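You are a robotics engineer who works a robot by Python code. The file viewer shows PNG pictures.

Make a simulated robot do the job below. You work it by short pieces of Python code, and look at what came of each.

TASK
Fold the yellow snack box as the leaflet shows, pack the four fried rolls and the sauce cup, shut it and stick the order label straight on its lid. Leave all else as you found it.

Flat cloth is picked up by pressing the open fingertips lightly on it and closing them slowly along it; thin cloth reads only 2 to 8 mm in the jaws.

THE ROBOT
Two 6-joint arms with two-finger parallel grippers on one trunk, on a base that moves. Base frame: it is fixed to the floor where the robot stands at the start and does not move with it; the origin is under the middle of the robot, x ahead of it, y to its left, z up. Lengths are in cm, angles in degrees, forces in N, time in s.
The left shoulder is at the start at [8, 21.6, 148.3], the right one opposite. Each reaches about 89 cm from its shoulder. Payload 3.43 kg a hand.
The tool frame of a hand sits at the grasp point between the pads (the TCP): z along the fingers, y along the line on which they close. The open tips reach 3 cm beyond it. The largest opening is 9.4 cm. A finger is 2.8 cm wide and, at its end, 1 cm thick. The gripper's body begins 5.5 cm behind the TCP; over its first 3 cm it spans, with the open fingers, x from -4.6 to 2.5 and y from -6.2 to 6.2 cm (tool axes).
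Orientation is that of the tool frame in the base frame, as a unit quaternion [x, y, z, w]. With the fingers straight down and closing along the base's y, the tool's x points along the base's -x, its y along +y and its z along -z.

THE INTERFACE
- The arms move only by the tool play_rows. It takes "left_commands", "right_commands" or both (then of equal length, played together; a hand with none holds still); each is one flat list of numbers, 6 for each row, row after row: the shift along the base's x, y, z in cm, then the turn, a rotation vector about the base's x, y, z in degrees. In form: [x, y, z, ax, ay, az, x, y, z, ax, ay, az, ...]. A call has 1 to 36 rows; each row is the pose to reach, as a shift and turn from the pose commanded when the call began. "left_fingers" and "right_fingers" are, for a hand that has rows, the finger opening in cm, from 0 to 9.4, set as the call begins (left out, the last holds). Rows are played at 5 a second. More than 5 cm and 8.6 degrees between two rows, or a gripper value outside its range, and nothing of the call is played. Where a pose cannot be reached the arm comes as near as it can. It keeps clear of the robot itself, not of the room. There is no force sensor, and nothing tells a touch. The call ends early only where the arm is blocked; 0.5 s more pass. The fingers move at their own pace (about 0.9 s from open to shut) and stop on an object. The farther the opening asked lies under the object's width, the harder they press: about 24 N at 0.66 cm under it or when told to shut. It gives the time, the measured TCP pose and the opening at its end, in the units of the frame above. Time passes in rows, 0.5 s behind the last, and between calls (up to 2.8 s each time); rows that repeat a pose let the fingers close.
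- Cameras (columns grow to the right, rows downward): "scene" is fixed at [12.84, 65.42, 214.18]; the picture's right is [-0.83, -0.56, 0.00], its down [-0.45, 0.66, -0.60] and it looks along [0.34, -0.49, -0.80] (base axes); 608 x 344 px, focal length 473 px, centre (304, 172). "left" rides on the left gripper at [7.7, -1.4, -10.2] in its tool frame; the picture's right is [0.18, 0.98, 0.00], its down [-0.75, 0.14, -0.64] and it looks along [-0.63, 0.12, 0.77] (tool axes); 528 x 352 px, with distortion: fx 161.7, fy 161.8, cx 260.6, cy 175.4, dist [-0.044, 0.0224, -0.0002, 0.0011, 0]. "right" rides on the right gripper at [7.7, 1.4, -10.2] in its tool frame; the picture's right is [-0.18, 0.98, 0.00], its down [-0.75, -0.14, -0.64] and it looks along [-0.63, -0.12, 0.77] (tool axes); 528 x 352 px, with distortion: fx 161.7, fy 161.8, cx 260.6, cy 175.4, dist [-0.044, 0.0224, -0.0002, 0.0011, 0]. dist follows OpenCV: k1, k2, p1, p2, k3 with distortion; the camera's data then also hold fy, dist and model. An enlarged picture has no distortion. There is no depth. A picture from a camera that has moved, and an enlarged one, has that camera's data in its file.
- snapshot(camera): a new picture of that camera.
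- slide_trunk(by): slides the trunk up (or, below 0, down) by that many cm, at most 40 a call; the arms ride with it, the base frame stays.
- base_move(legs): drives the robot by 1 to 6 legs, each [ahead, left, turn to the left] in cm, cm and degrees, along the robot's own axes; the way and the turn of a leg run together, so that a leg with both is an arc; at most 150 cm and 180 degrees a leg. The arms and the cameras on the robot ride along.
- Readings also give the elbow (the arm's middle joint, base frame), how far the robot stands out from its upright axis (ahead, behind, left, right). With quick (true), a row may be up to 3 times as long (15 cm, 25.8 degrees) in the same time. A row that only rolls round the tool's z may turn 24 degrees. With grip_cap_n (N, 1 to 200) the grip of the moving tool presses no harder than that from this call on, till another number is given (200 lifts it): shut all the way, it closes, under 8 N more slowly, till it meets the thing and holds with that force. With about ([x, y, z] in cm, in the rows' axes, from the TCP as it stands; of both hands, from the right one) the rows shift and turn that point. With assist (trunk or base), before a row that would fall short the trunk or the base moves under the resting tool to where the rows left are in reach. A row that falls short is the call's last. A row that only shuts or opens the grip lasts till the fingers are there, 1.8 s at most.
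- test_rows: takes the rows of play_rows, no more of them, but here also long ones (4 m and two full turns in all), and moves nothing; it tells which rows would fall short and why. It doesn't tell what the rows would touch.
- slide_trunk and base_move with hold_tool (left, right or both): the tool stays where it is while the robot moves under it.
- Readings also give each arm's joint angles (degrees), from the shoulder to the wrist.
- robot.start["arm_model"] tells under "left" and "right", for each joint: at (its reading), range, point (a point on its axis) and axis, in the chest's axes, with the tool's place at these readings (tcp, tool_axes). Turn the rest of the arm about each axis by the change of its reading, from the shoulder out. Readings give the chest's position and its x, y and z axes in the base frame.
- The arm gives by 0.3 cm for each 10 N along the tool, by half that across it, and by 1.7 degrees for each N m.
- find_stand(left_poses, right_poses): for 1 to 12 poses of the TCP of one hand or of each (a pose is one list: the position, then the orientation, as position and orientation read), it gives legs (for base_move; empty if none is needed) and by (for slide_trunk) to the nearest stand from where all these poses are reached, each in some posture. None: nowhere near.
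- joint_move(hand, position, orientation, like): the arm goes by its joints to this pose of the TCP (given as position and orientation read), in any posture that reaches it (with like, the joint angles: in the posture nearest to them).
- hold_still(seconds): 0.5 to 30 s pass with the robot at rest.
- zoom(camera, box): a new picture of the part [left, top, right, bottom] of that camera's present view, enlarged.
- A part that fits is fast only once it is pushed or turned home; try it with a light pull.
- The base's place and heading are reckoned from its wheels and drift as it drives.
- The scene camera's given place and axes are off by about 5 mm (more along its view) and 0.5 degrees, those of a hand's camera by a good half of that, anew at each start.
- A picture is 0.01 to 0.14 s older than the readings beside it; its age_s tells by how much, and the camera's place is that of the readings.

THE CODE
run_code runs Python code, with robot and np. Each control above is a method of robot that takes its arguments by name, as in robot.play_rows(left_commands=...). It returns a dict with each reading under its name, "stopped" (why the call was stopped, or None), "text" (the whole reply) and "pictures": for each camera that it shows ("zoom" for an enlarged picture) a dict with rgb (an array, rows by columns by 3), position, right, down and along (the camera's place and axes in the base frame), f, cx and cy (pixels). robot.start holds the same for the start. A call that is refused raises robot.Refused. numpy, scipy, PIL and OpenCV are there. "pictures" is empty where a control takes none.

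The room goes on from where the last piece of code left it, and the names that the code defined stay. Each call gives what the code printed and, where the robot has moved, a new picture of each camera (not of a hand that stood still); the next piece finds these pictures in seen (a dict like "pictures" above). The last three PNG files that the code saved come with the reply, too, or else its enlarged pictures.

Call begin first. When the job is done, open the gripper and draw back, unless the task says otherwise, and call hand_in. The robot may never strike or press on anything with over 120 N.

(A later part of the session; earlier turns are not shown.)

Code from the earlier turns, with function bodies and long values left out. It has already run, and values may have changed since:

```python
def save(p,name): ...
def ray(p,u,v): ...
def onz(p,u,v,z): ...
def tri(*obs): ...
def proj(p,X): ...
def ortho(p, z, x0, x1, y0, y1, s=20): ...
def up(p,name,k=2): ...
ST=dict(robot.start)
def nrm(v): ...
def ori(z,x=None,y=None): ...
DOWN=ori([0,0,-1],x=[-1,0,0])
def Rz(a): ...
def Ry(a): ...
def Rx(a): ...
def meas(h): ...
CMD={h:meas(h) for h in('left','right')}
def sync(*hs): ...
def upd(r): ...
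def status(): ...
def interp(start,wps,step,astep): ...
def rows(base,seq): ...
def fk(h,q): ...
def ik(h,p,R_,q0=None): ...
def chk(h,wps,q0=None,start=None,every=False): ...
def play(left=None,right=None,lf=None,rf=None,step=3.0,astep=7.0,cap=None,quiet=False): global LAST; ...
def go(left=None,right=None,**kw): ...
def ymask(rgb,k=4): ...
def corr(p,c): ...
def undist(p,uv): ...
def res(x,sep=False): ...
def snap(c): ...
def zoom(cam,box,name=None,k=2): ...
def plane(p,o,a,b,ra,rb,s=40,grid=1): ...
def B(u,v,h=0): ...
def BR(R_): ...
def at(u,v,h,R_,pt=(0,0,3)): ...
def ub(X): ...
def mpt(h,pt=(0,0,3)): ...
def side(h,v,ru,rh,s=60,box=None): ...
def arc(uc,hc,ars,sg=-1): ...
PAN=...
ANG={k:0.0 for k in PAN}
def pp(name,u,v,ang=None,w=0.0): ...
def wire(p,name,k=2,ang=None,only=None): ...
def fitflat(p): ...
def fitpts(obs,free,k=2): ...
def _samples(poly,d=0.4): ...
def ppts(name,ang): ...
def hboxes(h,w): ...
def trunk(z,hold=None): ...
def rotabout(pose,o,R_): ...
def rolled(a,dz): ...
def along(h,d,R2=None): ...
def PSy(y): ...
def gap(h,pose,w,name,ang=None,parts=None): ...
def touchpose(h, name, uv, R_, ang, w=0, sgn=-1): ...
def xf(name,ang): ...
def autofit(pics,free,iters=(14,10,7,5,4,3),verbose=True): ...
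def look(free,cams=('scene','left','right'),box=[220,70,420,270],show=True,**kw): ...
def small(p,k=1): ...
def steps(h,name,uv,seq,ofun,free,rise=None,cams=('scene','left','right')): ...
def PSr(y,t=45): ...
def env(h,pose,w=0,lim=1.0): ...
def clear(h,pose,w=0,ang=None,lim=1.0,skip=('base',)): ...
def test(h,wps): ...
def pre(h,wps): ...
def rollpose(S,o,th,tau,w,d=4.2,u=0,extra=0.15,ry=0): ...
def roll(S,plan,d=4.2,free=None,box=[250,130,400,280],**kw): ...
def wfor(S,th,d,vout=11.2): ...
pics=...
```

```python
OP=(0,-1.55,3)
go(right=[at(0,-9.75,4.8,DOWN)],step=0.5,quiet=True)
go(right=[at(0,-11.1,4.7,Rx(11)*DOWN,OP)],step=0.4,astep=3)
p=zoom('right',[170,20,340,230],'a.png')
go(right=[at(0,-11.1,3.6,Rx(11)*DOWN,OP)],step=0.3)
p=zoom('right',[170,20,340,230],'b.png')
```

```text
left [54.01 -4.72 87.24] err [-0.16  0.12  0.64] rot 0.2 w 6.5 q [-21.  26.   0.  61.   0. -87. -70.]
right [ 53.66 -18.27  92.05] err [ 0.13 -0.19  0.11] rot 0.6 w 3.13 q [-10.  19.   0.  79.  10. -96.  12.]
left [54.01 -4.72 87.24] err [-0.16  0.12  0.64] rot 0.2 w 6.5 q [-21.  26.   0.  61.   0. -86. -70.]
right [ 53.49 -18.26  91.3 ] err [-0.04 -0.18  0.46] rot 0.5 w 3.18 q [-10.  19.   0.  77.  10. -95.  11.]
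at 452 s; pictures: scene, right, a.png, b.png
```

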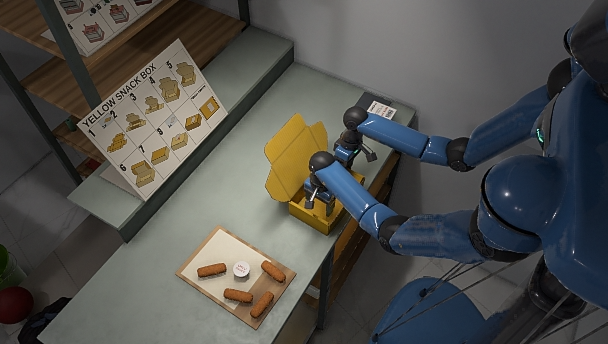

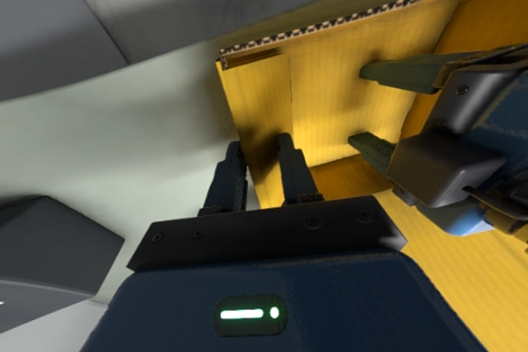

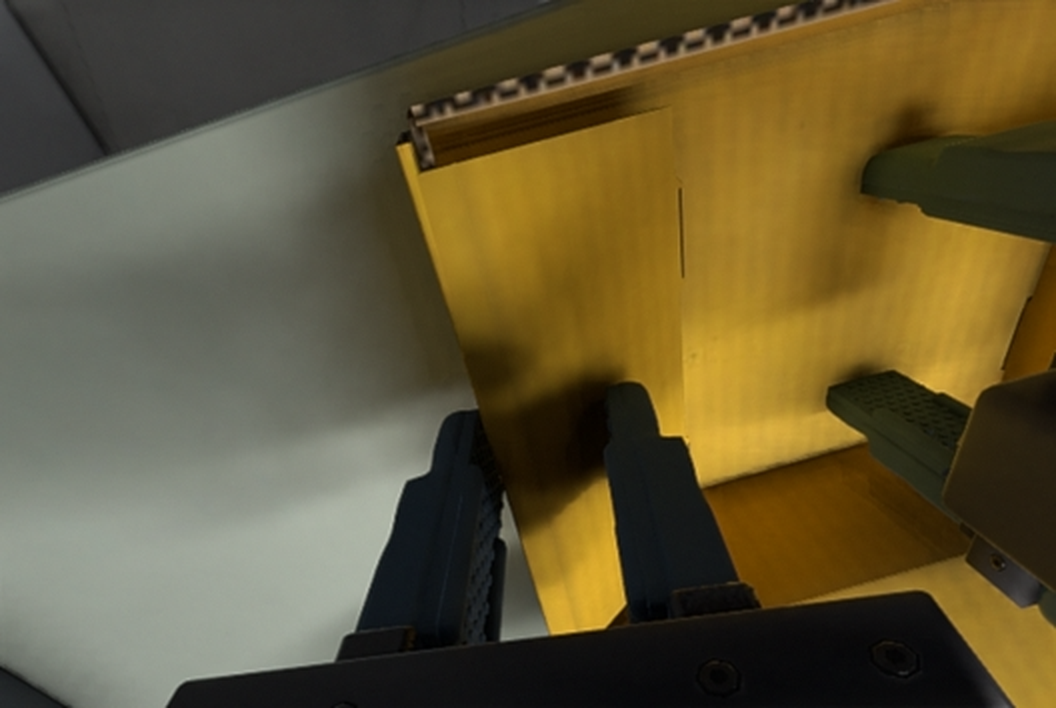

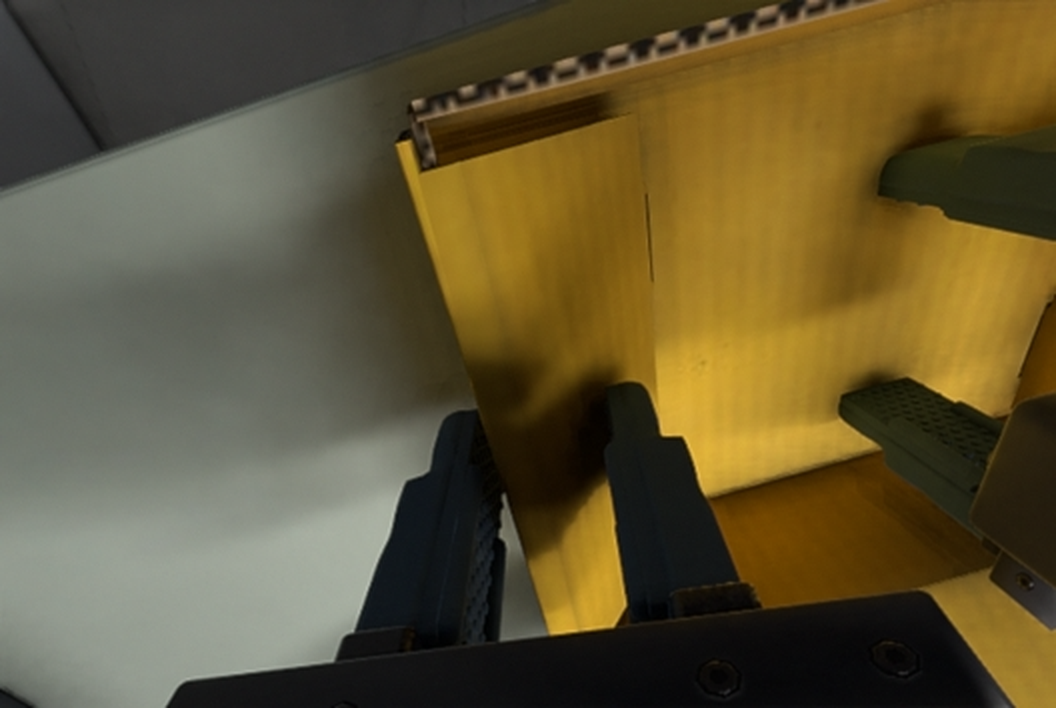

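```python
go(right=[at(0,-11.45,3.9,Rx(11)*DOWN,OP),at(0,-11.45,3.0,Rx(11)*DOWN,OP)],step=0.3)
p=zoom('right',[170,20,340,230],'a.png')
print(ub(mpt('right',OP)) if False else ub(meas('right')[0]+meas('right')[1].apply(OP)))
```

```text
left [54.01 -4.72 87.24] err [-0.16  0.12  0.64] rot 0.2 w 6.5 q [-21.  26.   0.  61.   0. -87. -70.]
right [ 53.59 -18.34  90.36] err [0.06 0.09 0.12] rot 0.3 w 3.1 q [ -9.  19.   0.  76.  11. -93.  10.]
[  0.06 -11.36   3.12]
at 453 s; pictures: scene, right, a.png
```

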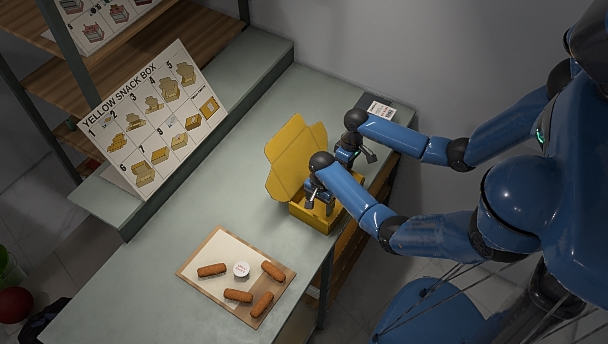

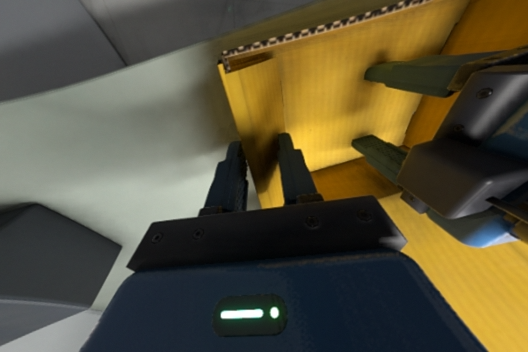

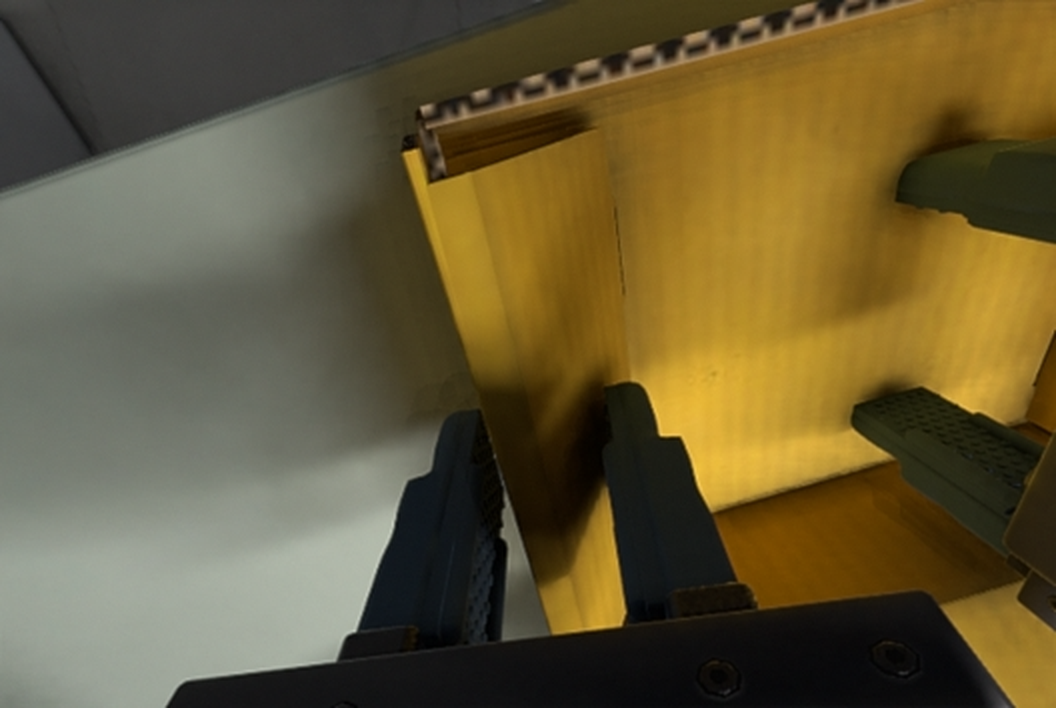

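```python
go(right=[at(0,-11.45,2.3,Rx(5)*DOWN,OP)],step=0.3,astep=2)
p=zoom('right',[170,20,340,230],'a.png')
go(right=[at(0,-11.4,1.2,Rx(0)*DOWN,OP)],step=0.3,astep=2)
p=zoom('right',[170,20,340,230],'b.png')
```

```text
left [54.01 -4.72 87.24] err [-0.16  0.12  0.64] rot 0.2 w 6.5 q [-21.  26.   0.  61.   0. -87. -70.]
right [ 53.42 -18.04  89.54] err [-0.11  0.06  0.12] rot 0.3 w 3.06 q [-12.  20.   0.  74.   5. -93.  13.]
left [54.01 -4.72 87.24] err [-0.16  0.12  0.64] rot 0.2 w 6.5 q [-21.  26.   0.  61.   0. -87. -70.]
right [ 53.44 -17.89  88.44] err [-0.1  -0.11  0.24] rot 0.3 w 3.17 q [-14.  21.   0.  70.   0. -91.  15.]
at 455 s; pictures: scene, right, a.png, b.png
```

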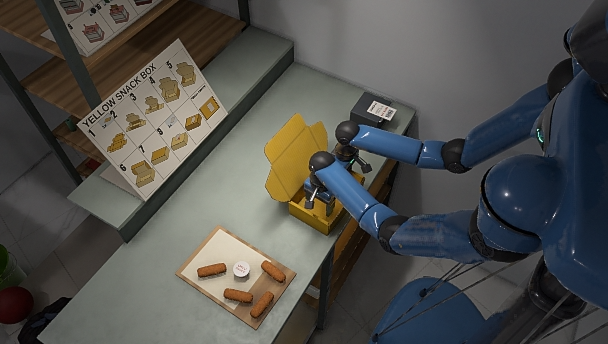

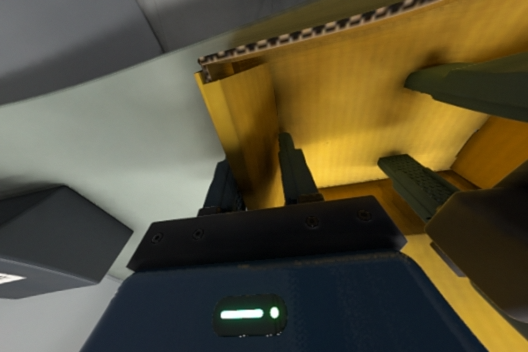

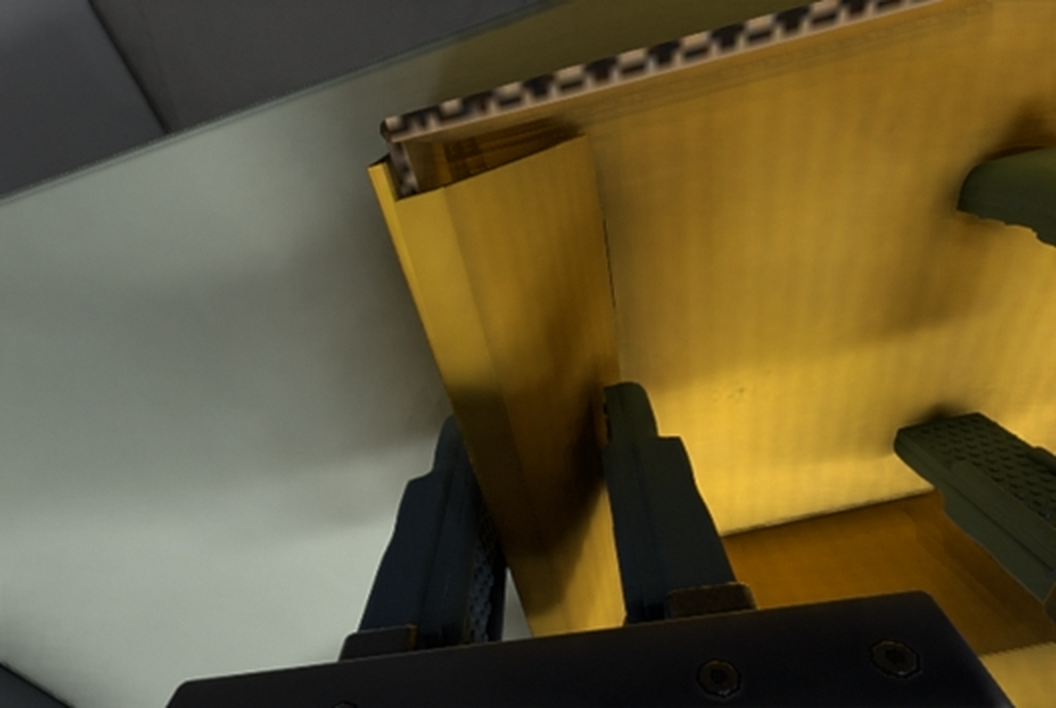

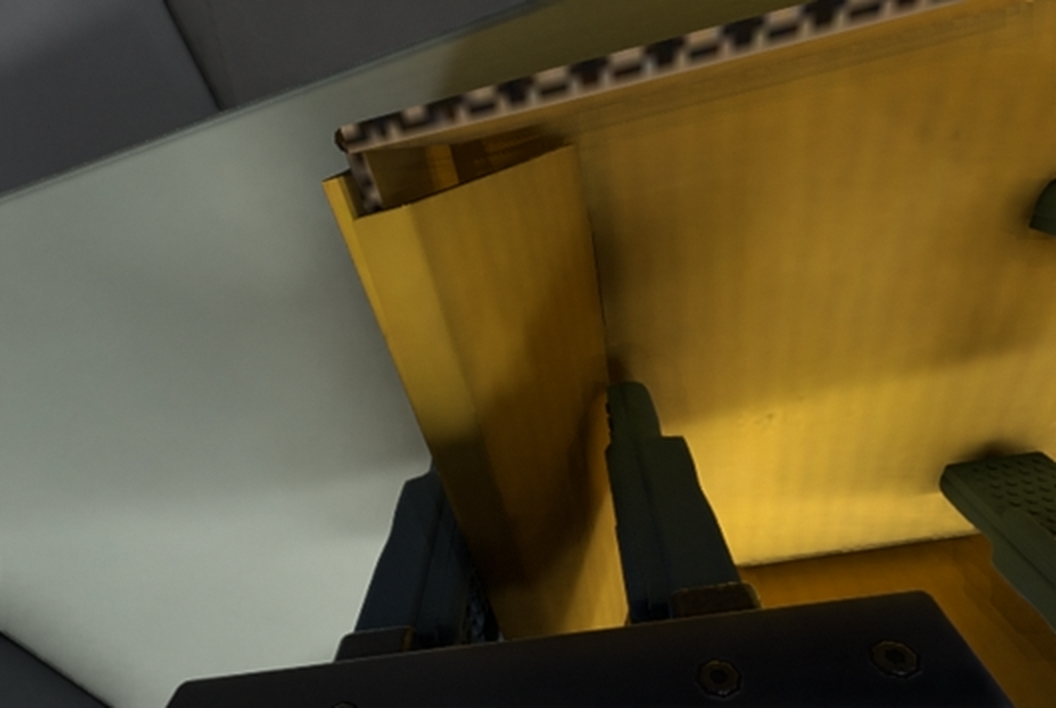

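```python
go(right=[at(0,-10.15,1.6,DOWN)],rf=2.4,step=0.2)
p=zoom('right',[170,20,340,230],'a.png')
go(right=[at(0,-10.3,1.9,DOWN),at(0,-10.5,2.2,DOWN),at(0,-10.5,2.2,DOWN)],rf=0,step=0.15)
p=zoom('right',[170,20,340,230],'b.png')
```

```text
left [54.03 -4.71 87.24] err [-0.14  0.13  0.64] rot 0.2 w 6.48 q [-21.  26.   0.  61.   0. -87. -70.]
right [ 53.47 -17.98  88.39] err [-0.06  0.1  -0.21] rot 0.7 w 2.84 q [-14.  21.   0.  71.   1. -91.  15.]
left [53.95 -4.71 87.48] err [-0.22  0.13  0.88] rot 0.7 w 6.54 q [-21.  26.   0.  62.   0. -87. -70.]
right [ 53.4  -18.41  89.1 ] err [-0.13  0.02 -0.1 ] rot 1.3 w 1.88 q [-13.  20.   0.  73.   1. -92.  14.]
at 458 s; pictures: scene, right, a.png, b.png
```

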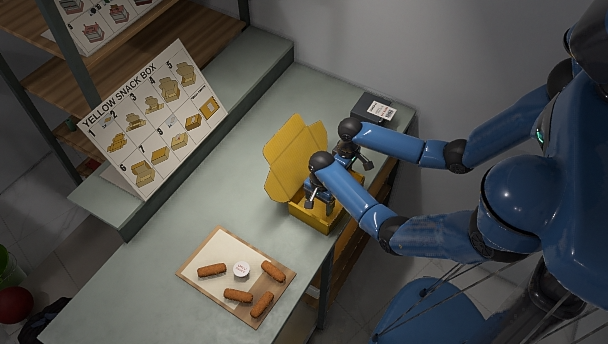

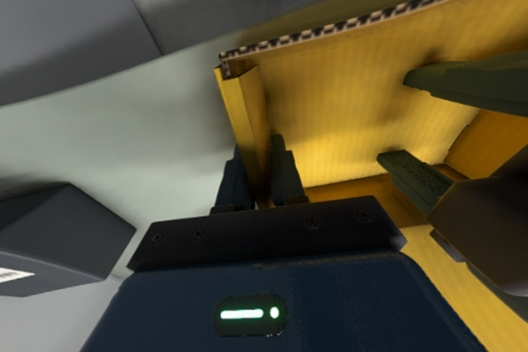

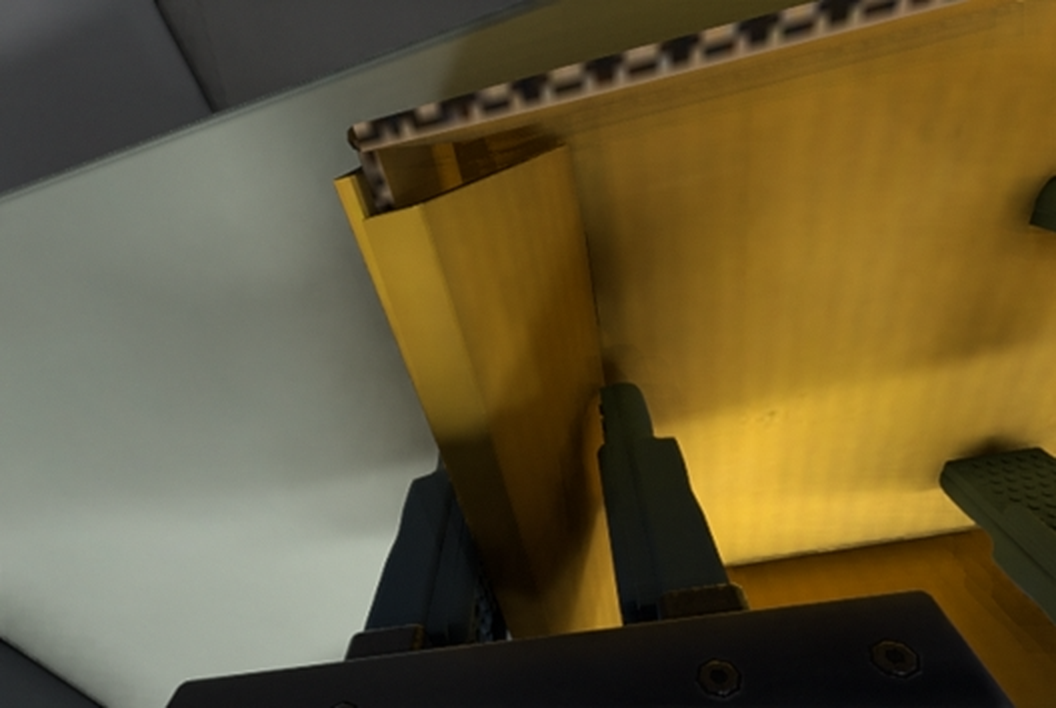

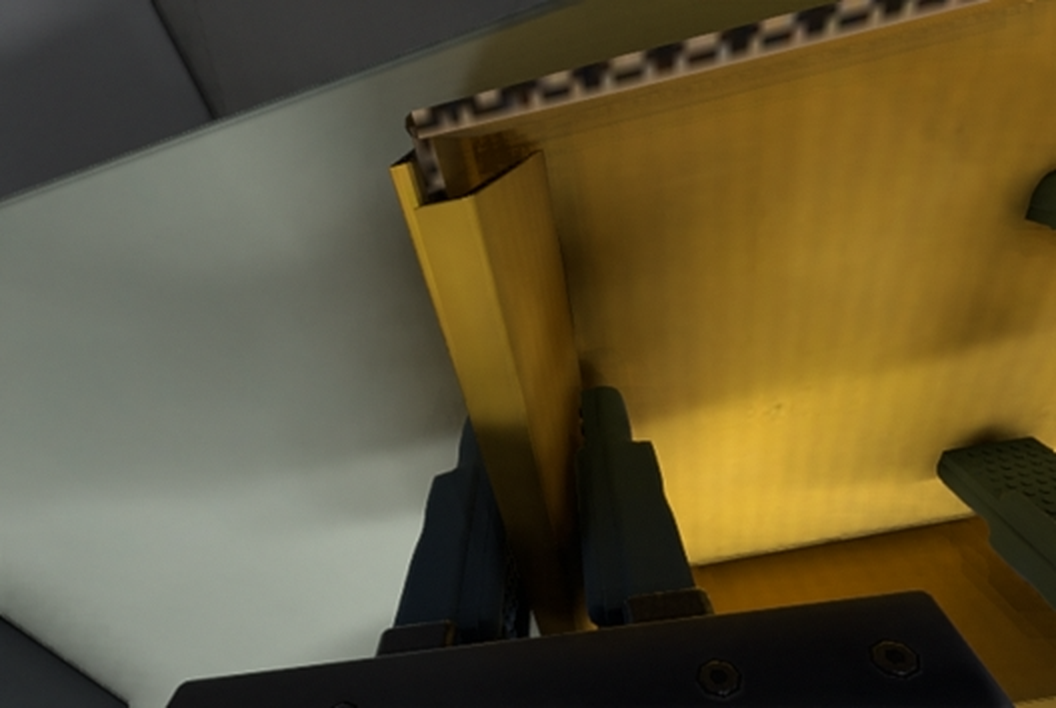

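```python
go(right=[at(0,-10.55,2.2,DOWN)]*4,step=0.15)
p=zoom('right',[170,20,340,230],'a.png')
pics=look(['x','y','a','F','K','lid'],show=False,box=[270,100,420,250]);wire(pics[2],'b.png');wire(pics[0],'c.png')
print(ub(meas('right')[0]+meas('right')[1].apply([0,0,3])),meas('right')[1].apply([0,0,1]))
```

```text
left [53.96 -4.72 87.47] err [-0.21  0.12  0.87] rot 0.7 w 6.54 q [-21.  26.   0.  62.   0. -87. -70.]
right [ 53.4  -18.44  89.08] err [-0.13  0.04 -0.12] rot 1.3 w 1.82 q [-13.  20.   0.  73.   1. -92.  14.]
{'x': 53.71, 'y': -8.04, 'a': -0.74, 'F': 86.94, 'K': 86.19, 'lid': -27.22} med 0.73 [333, 133, 142]
[ -0.16 -10.34   2.08] [ 0.    0.02 -1.  ]
at 459 s; pictures: scene, a.png, b.png, c.png
```

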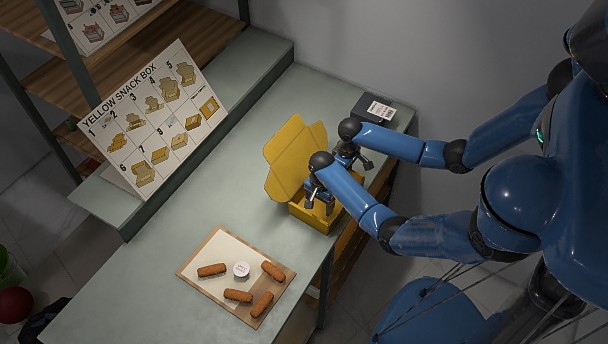

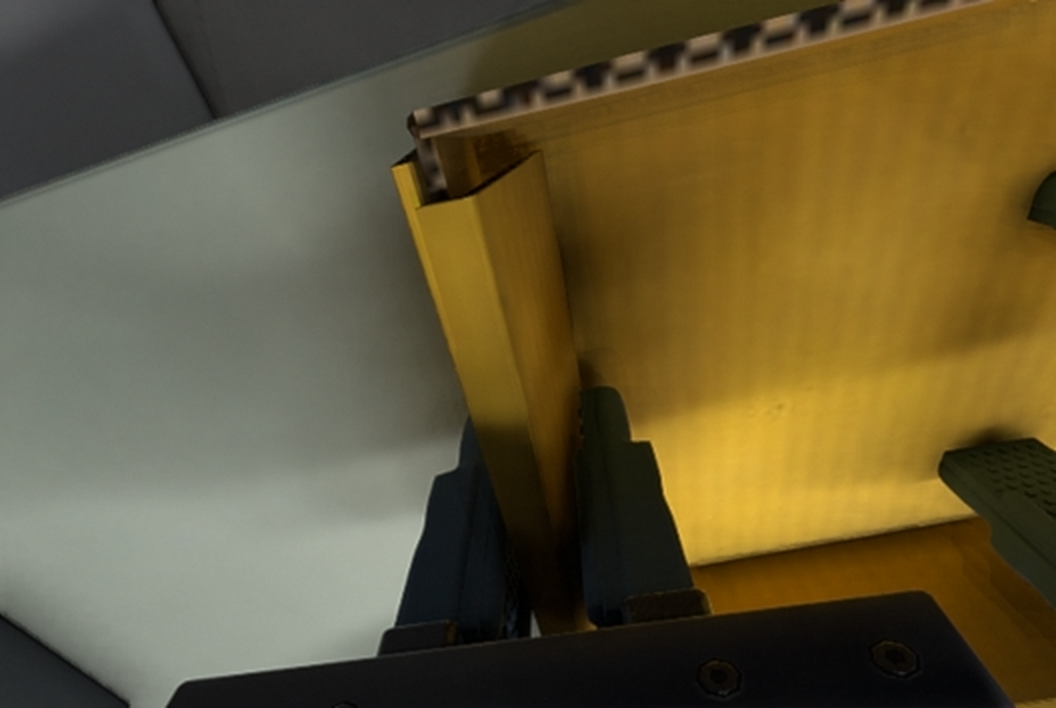

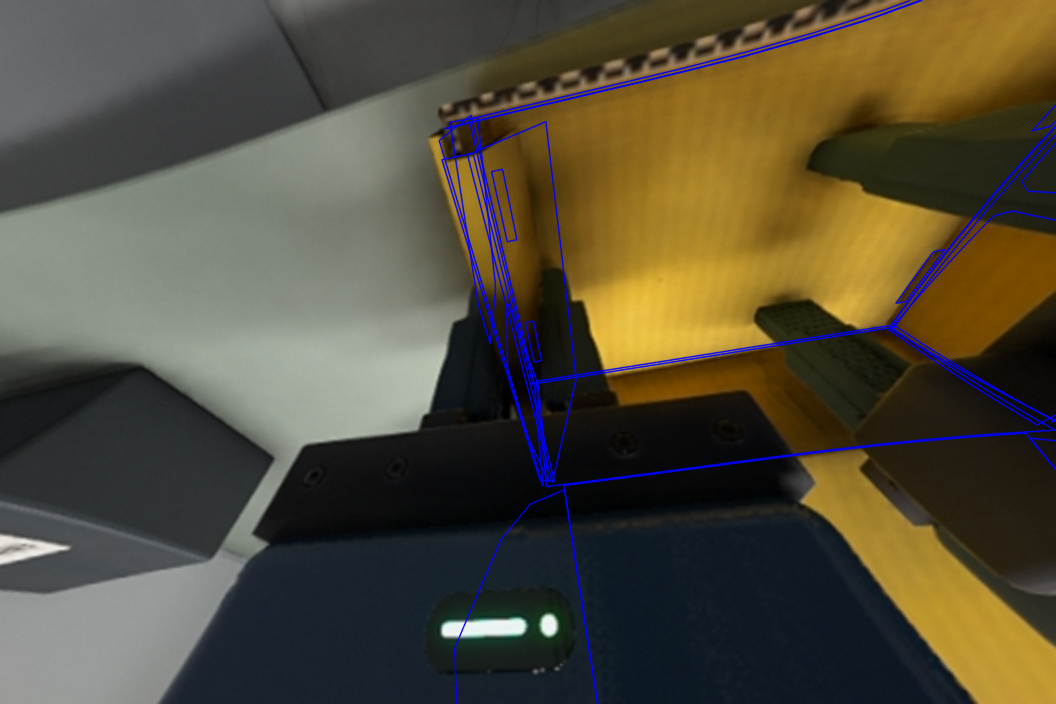

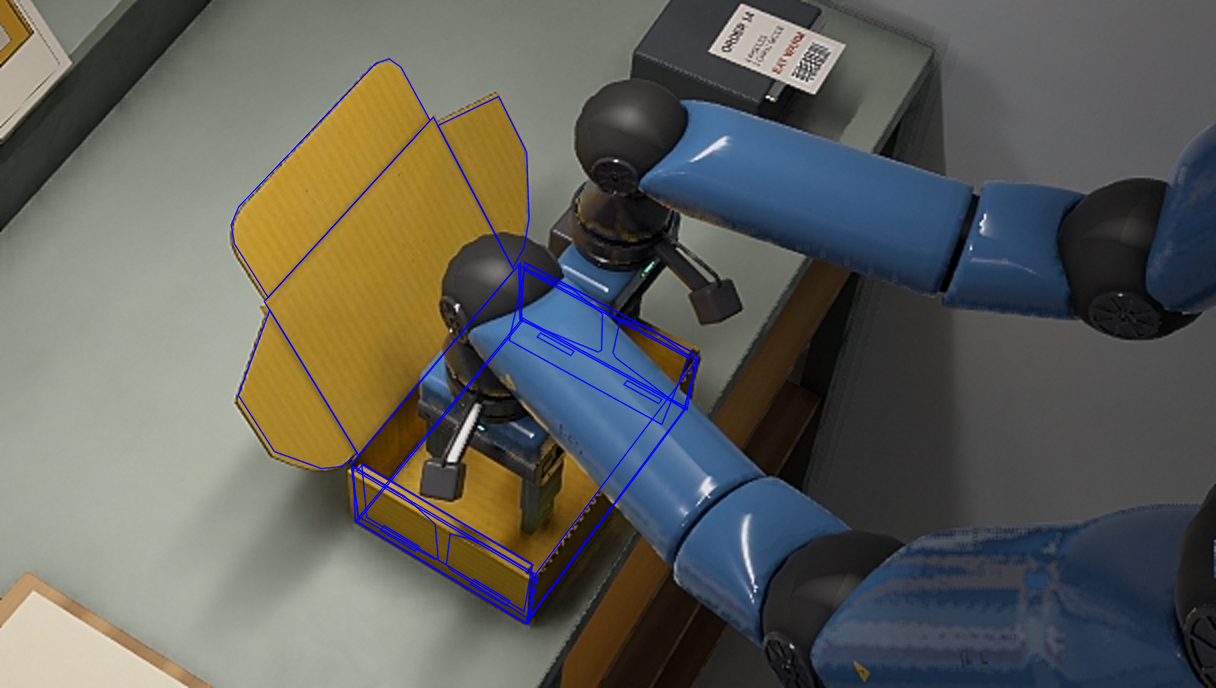

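```python
go(right=[at(0,-10.4,1.7,DOWN)],step=0.2)
go(right=[at(0,-10.6,1.7,DOWN)]*3,rf=3.6,step=0.3)
p=zoom('right',[170,20,340,230],'a.png')
IPr=(0,1.8,3);Rt=Rx(-9)*DOWN
go(right=[at(0,-8.7,1.1,Rt,IPr)],step=0.3,astep=3)
for v in (9.4,9.8,10.1):
    go(right=[at(0,-v,1.0,Rt,IPr)],step=0.15,quiet=True)
    print(v,ub(meas('right')[0]+meas('right')[1].apply(IPr)),meas('right')[0]-CMD['right'][0],meas('left')[0],ST['right_grip_width'])
p=zoom('right',[170,20,340,230],'b.png')
```

```text
left [54.07 -4.7  87.41] err [-0.1   0.14  0.81] rot 0.4 w 6.54 q [-21.  26.   0.  61.   0. -87. -70.]
right [ 53.35 -18.47  88.71] err [-0.22 -0.03  0.01] rot 1.3 w 1.84 q [-13.  20.   0.  72.   1. -92.  14.]
left [54.05 -4.81 87.29] err [-0.12  0.03  0.69] rot 0.5 w 6.54 q [-21.  26.   0.  61.   0. -87. -70.]
right [ 53.58 -18.58  88.72] err [0.01 0.06 0.02] rot 0.5 w 3.63 q [-14.  20.   0.  72.   0. -92.  14.]
left [54.06 -4.81 87.29] err [-0.11  0.03  0.69] rot 0.5 w 6.55 q [-21.  26.   0.  61.   0. -87. -70.]
right [ 53.47 -17.84  88.45] err [-0.11  0.21  0.11] rot 0.2 w 4.97 q [-18.  23.   0.  67.  -8. -93.  18.]
9.4 [-0.09 -9.02  1.25] [-0.08  0.36  0.25] [54.06 -4.82 87.29] 3.78
9.8 [ 0.04 -9.35  1.26] [0.05 0.42 0.25] [54.04 -4.84 87.29] 3.78
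10.1 [-0.   -9.6   1.22] [0.   0.47 0.21] [54.05 -4.84 87.29] 3.77
at 466 s; pictures: scene, right, a.png, b.png
```

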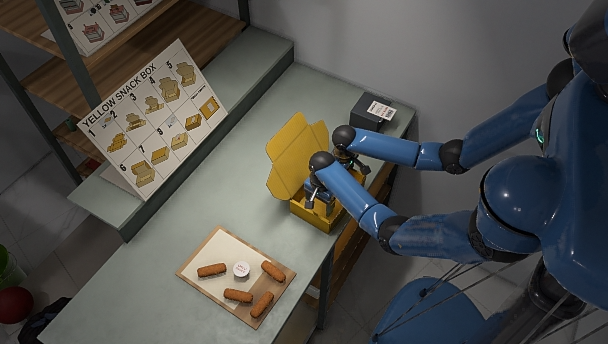

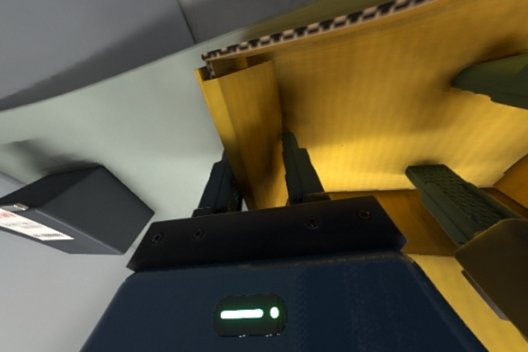

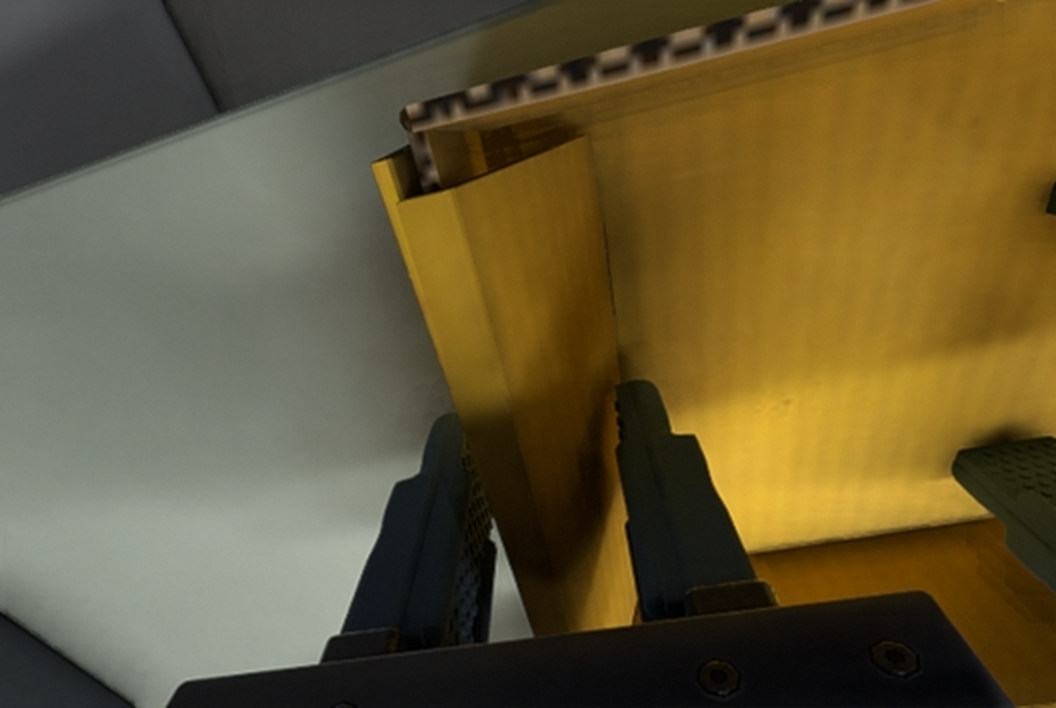

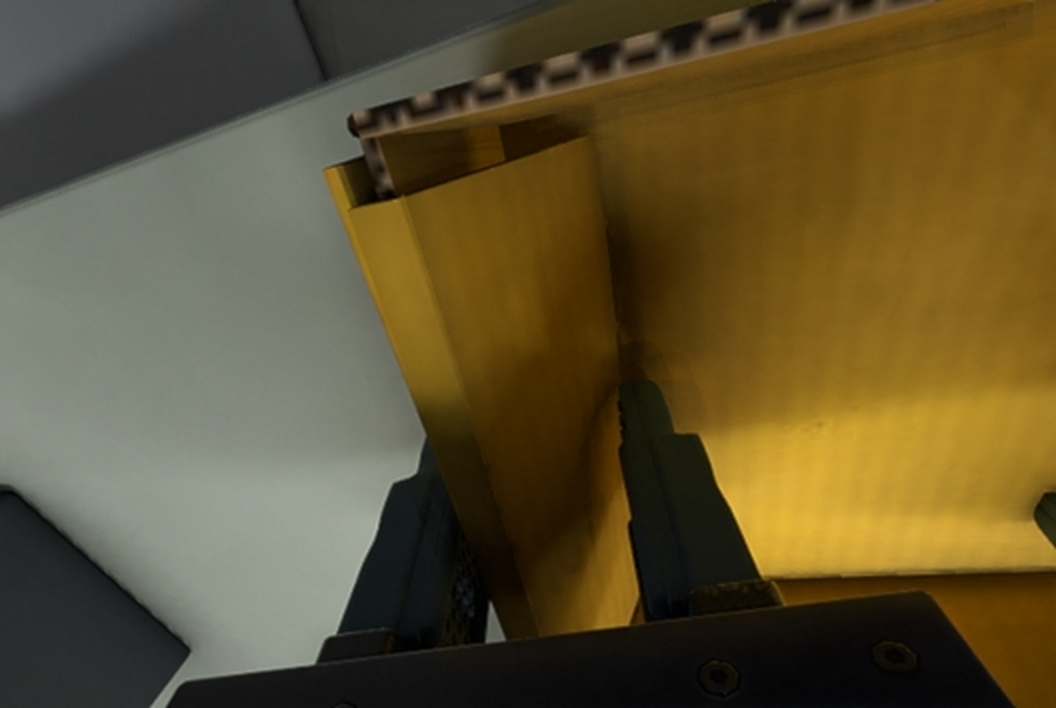

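```python
go(right=[at(0,-9.55,1.2,Rt,IPr)],step=0.2)
pics=look(['x','y','a','F','K','lid'],show=False,box=[270,100,420,250])
ANG.update(oR=85,sR=80,iR=80)
autofit(pics,['oR','sR','iR'])
wire(pics[2],'b.png');wire(pics[0],'c.png')
p=zoom('right',[170,20,340,230]);wire(p,'a.png')
print(PAN['iR'],PAN['sR'],PAN['oR'])
```

```text
left [54.05 -4.85 87.29] err [-0.12 -0.01  0.69] rot 0.3 w 6.54 q [-21.  26.   0.  61.   0. -87. -70.]
right [ 53.44 -18.84  88.55] err [-0.13  0.06  0.11] rot 0.1 w 3.67 q [-17.  22.   0.  68.  -9. -93.  17.]
{'x': 53.65, 'y': -8.57, 'a': -1.14, 'F': 87.41, 'K': 84.89, 'lid': -24.0} med 0.52 [341, 135, 112]
{'oR': 85.95, 'sR': 40.96, 'iR': 122.57} med 0.50 [334, 134, 132]
('sR', (0, -18.35), (-1, 0), [(-6.85, -18.35), (-6.55, -24.9), (6.55, -24.9), (6.85, -18.35)]) ('oR', (0, -17.65), (-1, 0), [(-6.85, -17.65), (-6.85, -18.35), (6.85, -18.35), (6.85, -17.65)]) ('base', (0, -10.75), (-1, 0), [(-7.2, -10.75), (-7.2, -17.65), (7.2, -17.65), (7.2, -10.75)])
at 467 s; pictures: scene, b.png, c.png, a.png
```

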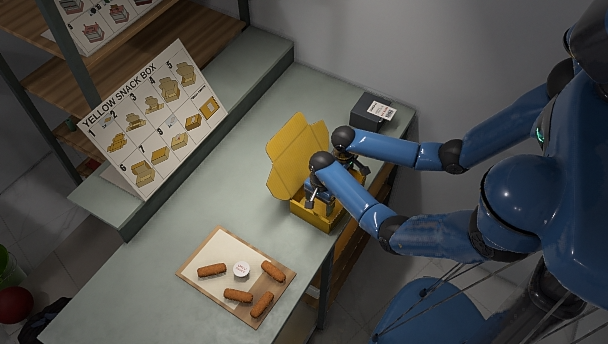

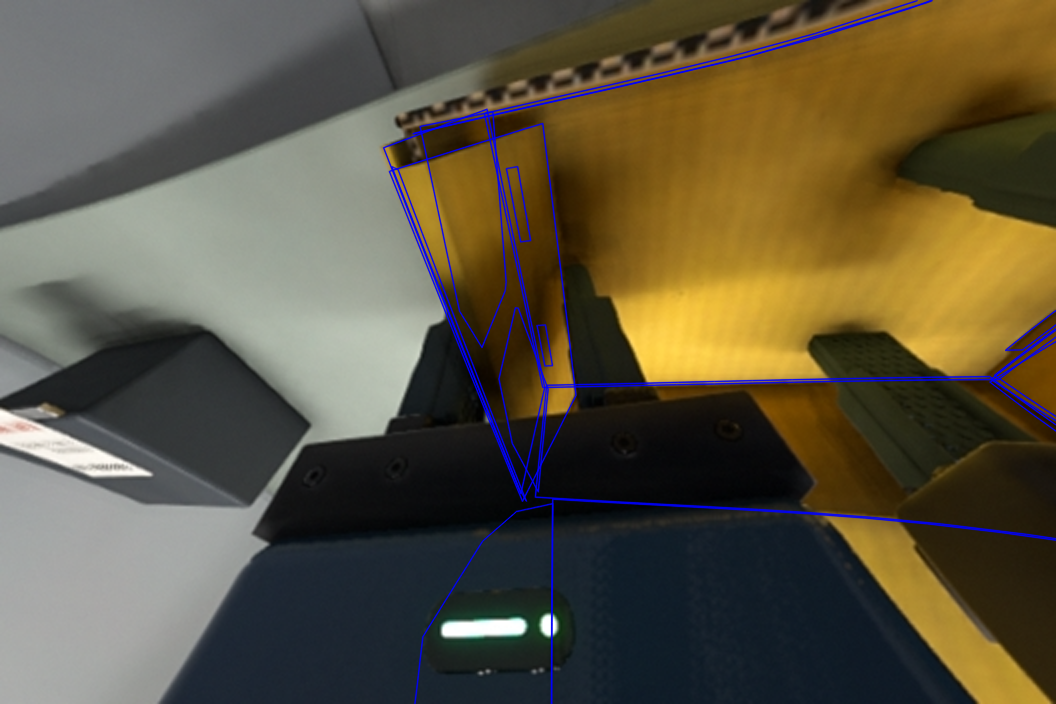

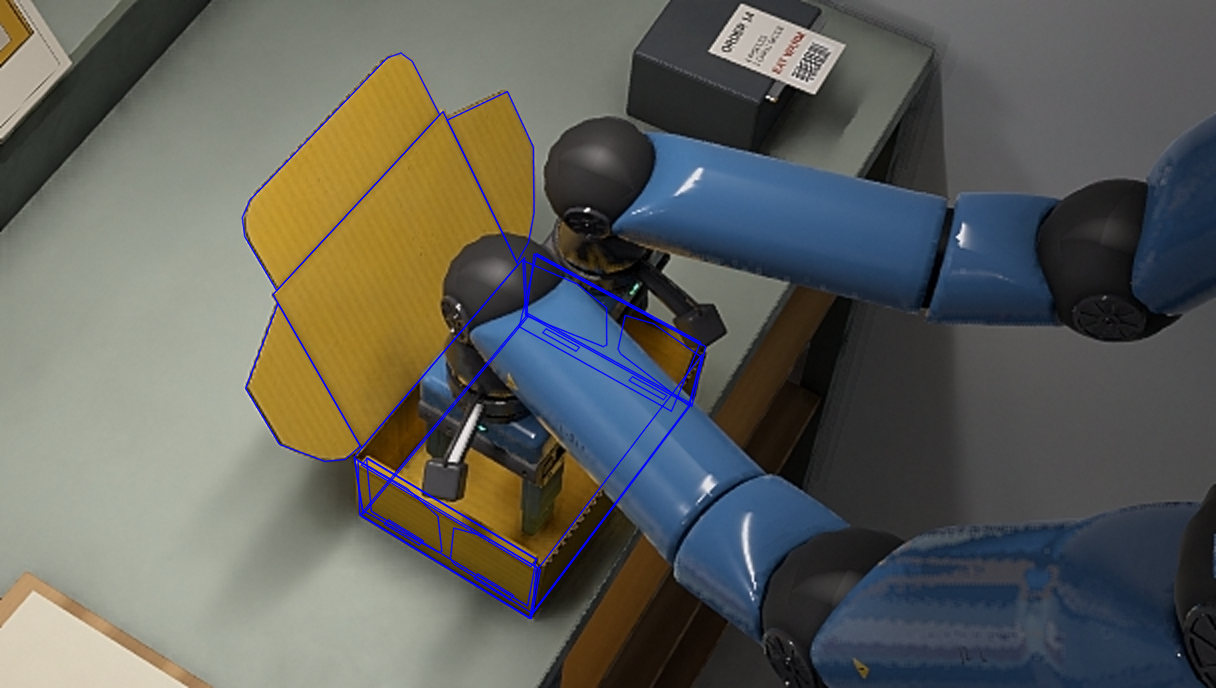

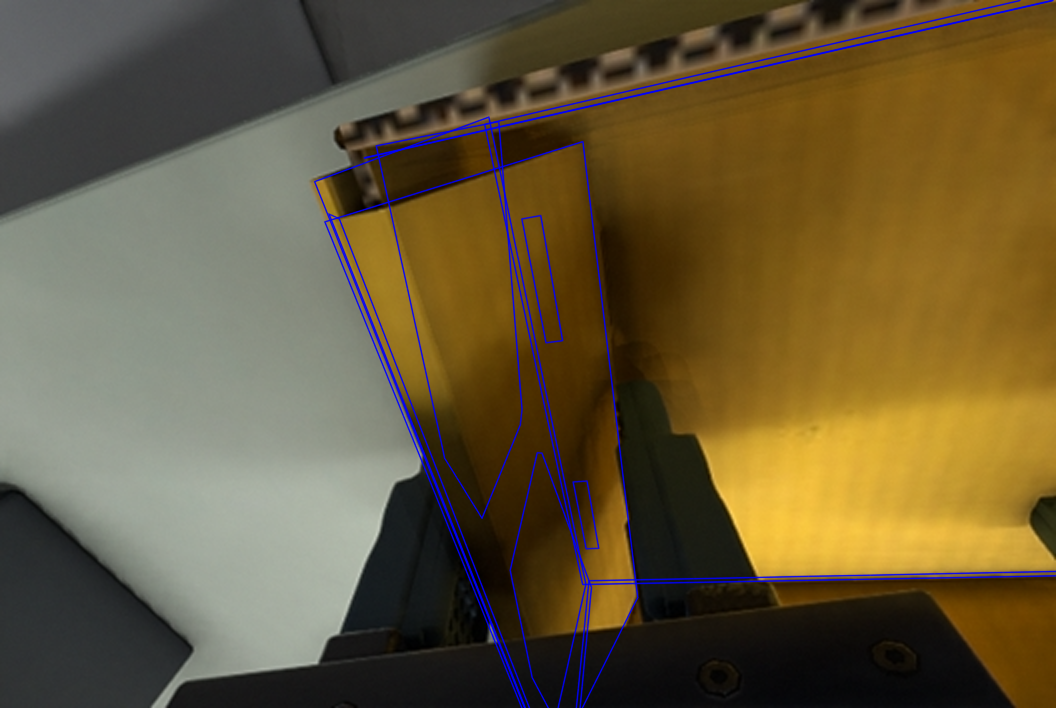

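```python
ANG.update(oR=87,sR=80,iR=85)
pl=CMD['left'];go(left=(pl[0]+[0,0,-0.45],pl[1]),step=0.2,quiet=True)
def tip(h,pt): m=meas(h);return ub(m[0]+m[1].apply(pt))
print(tip('right',IPr))
IPr=(0,2.2,3)
go(right=[at(0,-8.2,1.2,Rt,IPr)]*3,rf=4.4,step=0.3)
go(right=[at(0,-8.0,0.75,Rt,IPr)],step=0.3)
for v,h in ((8.6,0.9),(9.1,1.25),(9.6,1.55),(10.0,1.7)):
    go(right=[at(0,-v,h,Rt,IPr)],step=0.15,quiet=True)
    print(v,h,tip('right',IPr),meas('right')[0]-CMD['right'][0],meas('left')[0],ST['right_grip_width'])
    if v==9.1: p=zoom('right',[170,20,340,230],'a.png')
p=zoom('right',[170,20,340,230],'b.png')
pics=look(['x','y','a','F','K','lid'],show=False,box=[270,100,420,250]);wire(p,'c.png')
```

```text
[-0.02 -8.95  1.33]
left [54.05 -4.85 87.28] err [-0.12 -0.01  1.13] rot 0.3 w 6.54 q [-21.  26.   0.  60.   0. -86. -70.]
right [ 53.32 -18.4   88.5 ] err [-0.13  0.07 -0.01] rot 0.1 w 4.42 q [-18.  22.   0.  68.  -8. -93.  18.]
left [54.06 -4.85 87.28] err [-0.11 -0.01  1.13] rot 0.3 w 6.54 q [-21.  26.   0.  60.   0. -86. -70.]
right [ 53.46 -18.3   88.2 ] err [ 0.   -0.03  0.14] rot 0.1 w 4.51 q [-18.  23.   0.  67.  -8. -92.  18.]
8.6 0.9 [ 0.03 -8.47  0.95] [0.04 0.12 0.05] [54.06 -4.85 87.28] 4.41
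9.1 1.25 [-0.05 -8.85  1.19] [-0.04  0.24 -0.07] [54.06 -4.85 87.28] 4.43
9.6 1.55 [-0.01 -9.24  1.43] [ 0.01  0.34 -0.13] [54.07 -4.86 87.28] 4.55
10.0 1.7 [ 0.02 -9.48  1.6 ] [ 0.04  0.49 -0.11] [54.09 -4.71 87.27] 4.57
{'x': 53.64, 'y': -8.71, 'a': -1.16, 'F': 87.4, 'K': 84.39, 'lid': -23.64} med 0.50 [347, 122, 126]
at 475 s; pictures: scene, right, a.png, b.png, c.png
```

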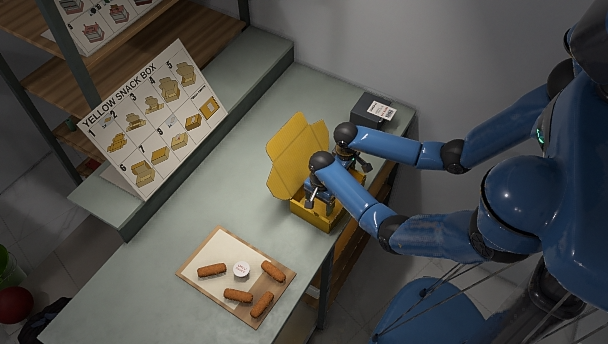

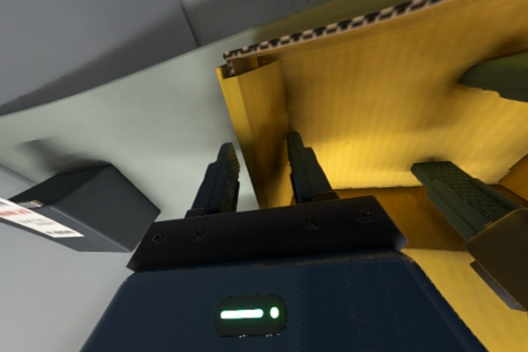

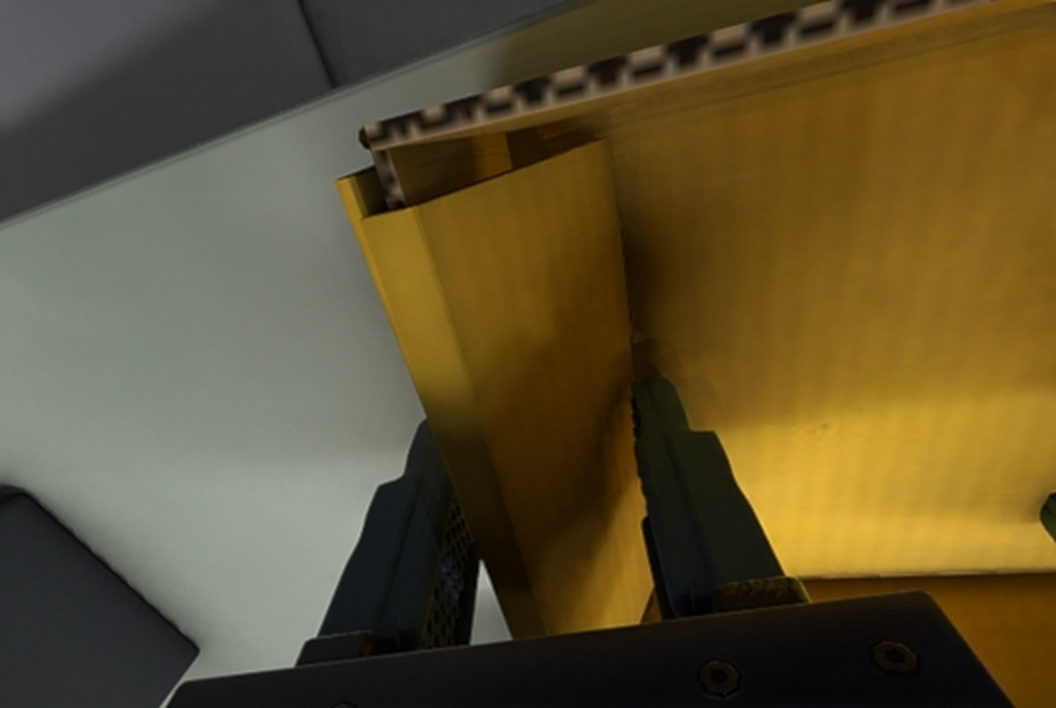

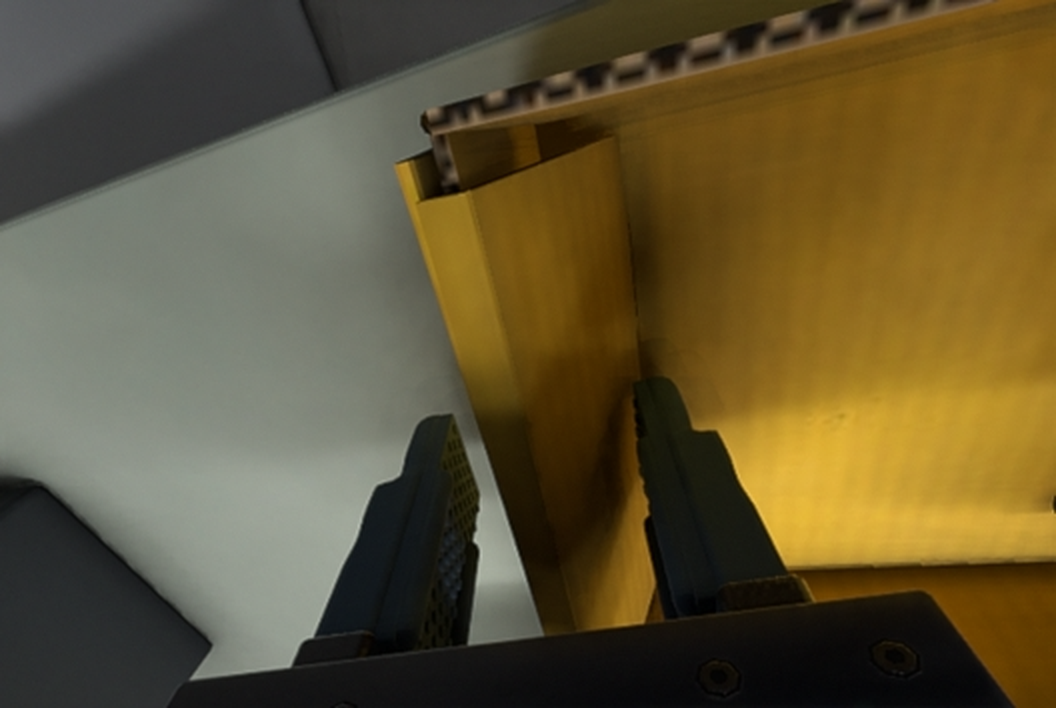

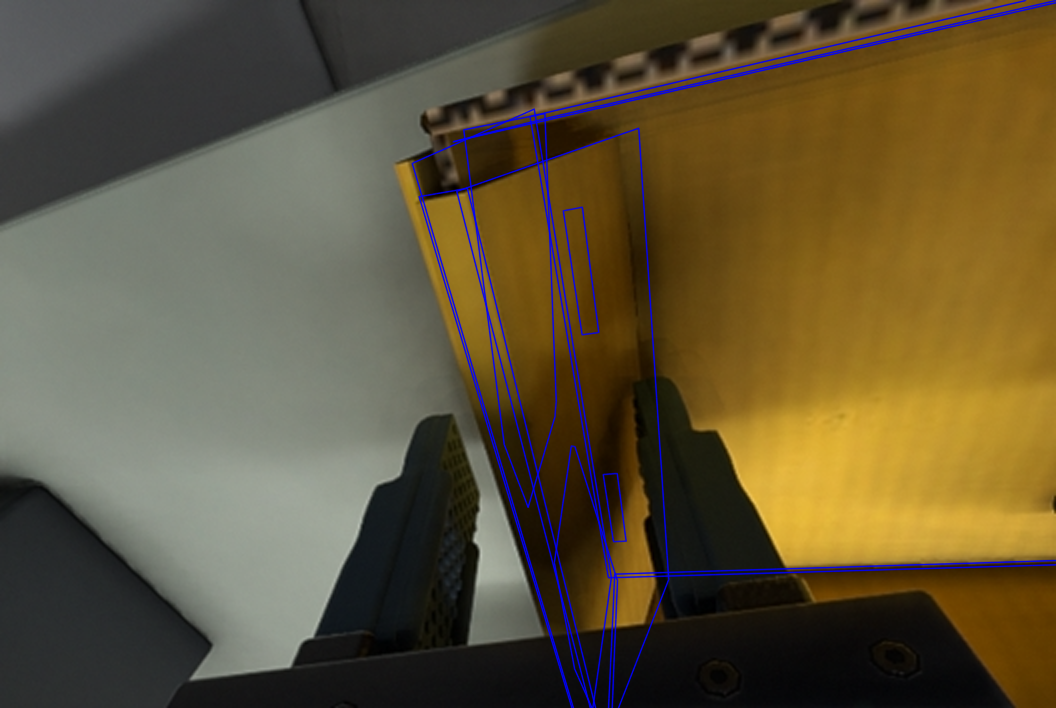

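```python
R3=Rx(-3)*DOWN
go(right=[at(0,-8.7,1.5,Rt,IPr),at(0,-8.3,1.0,Rx(-5)*DOWN,IPr),at(0,-8.3,0.6,R3,IPr)],step=0.3,astep=3)
p=zoom('right',[170,20,340,230],'a.png')
go(right=[at(0,-10.15,0.7,R3)]*2,rf=3.0,step=0.3)
go(right=[at(0,-10.3,0.8,R3),at(0,-10.55,1.3,R3),at(0,-10.55,1.3,R3)],rf=0,step=0.1)
print(tip('right',(0,0,3)))
p=zoom('right',[170,20,340,230],'b.png')
go(right=[at(0,-10.8,1.7,R3)]*2,step=0.1)
print(tip('right',(0,0,3)))
p=zoom('right',[170,20,340,230],'c.png')
```

```text
left [54.09 -4.72 87.26] err [-0.08  0.12  1.11] rot 0.2 w 6.54 q [-21.  26.   0.  60.   0. -86. -70.]
right [ 53.33 -18.86  87.76] err [-0.1   0.18  0.05] rot 0.2 w 4.39 q [-14.  21.   0.  69.  -3. -91.  15.]
left [54.09 -4.72 87.26] err [-0.08  0.12  1.11] rot 0.3 w 6.54 q [-21.  26.   0.  60.   0. -86. -70.]
right [ 53.41 -18.71  87.72] err [-0.03 -0.01  0.02] rot 0.3 w 3.1 q [-15.  21.   0.  69.  -3. -90.  16.]
left [54.16 -4.68 87.39] err [-0.01  0.16  1.24] rot 0.3 w 6.54 q [-21.  26.   0.  61.   0. -86. -70.]
right [ 53.45 -19.39  88.08] err [ 0.02 -0.29 -0.22] rot 1.0 w 1.32 q [-14.  21.   0.  70.  -2. -91.  14.]
[  0.04 -10.79   1.08]
left [54.14 -4.63 87.4 ] err [-0.03  0.21  1.25] rot 0.6 w 6.52 q [-21.  26.   0.  61.   0. -87. -70.]
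right [ 53.43 -19.35  88.42] err [ 0.01 -0.   -0.28] rot 0.5 w 1.3 q [-14.  20.   0.  71.  -2. -92.  15.]
[  0.01 -10.78   1.42]
at 482 s; pictures: scene, right, a.png, b.png, c.png
```

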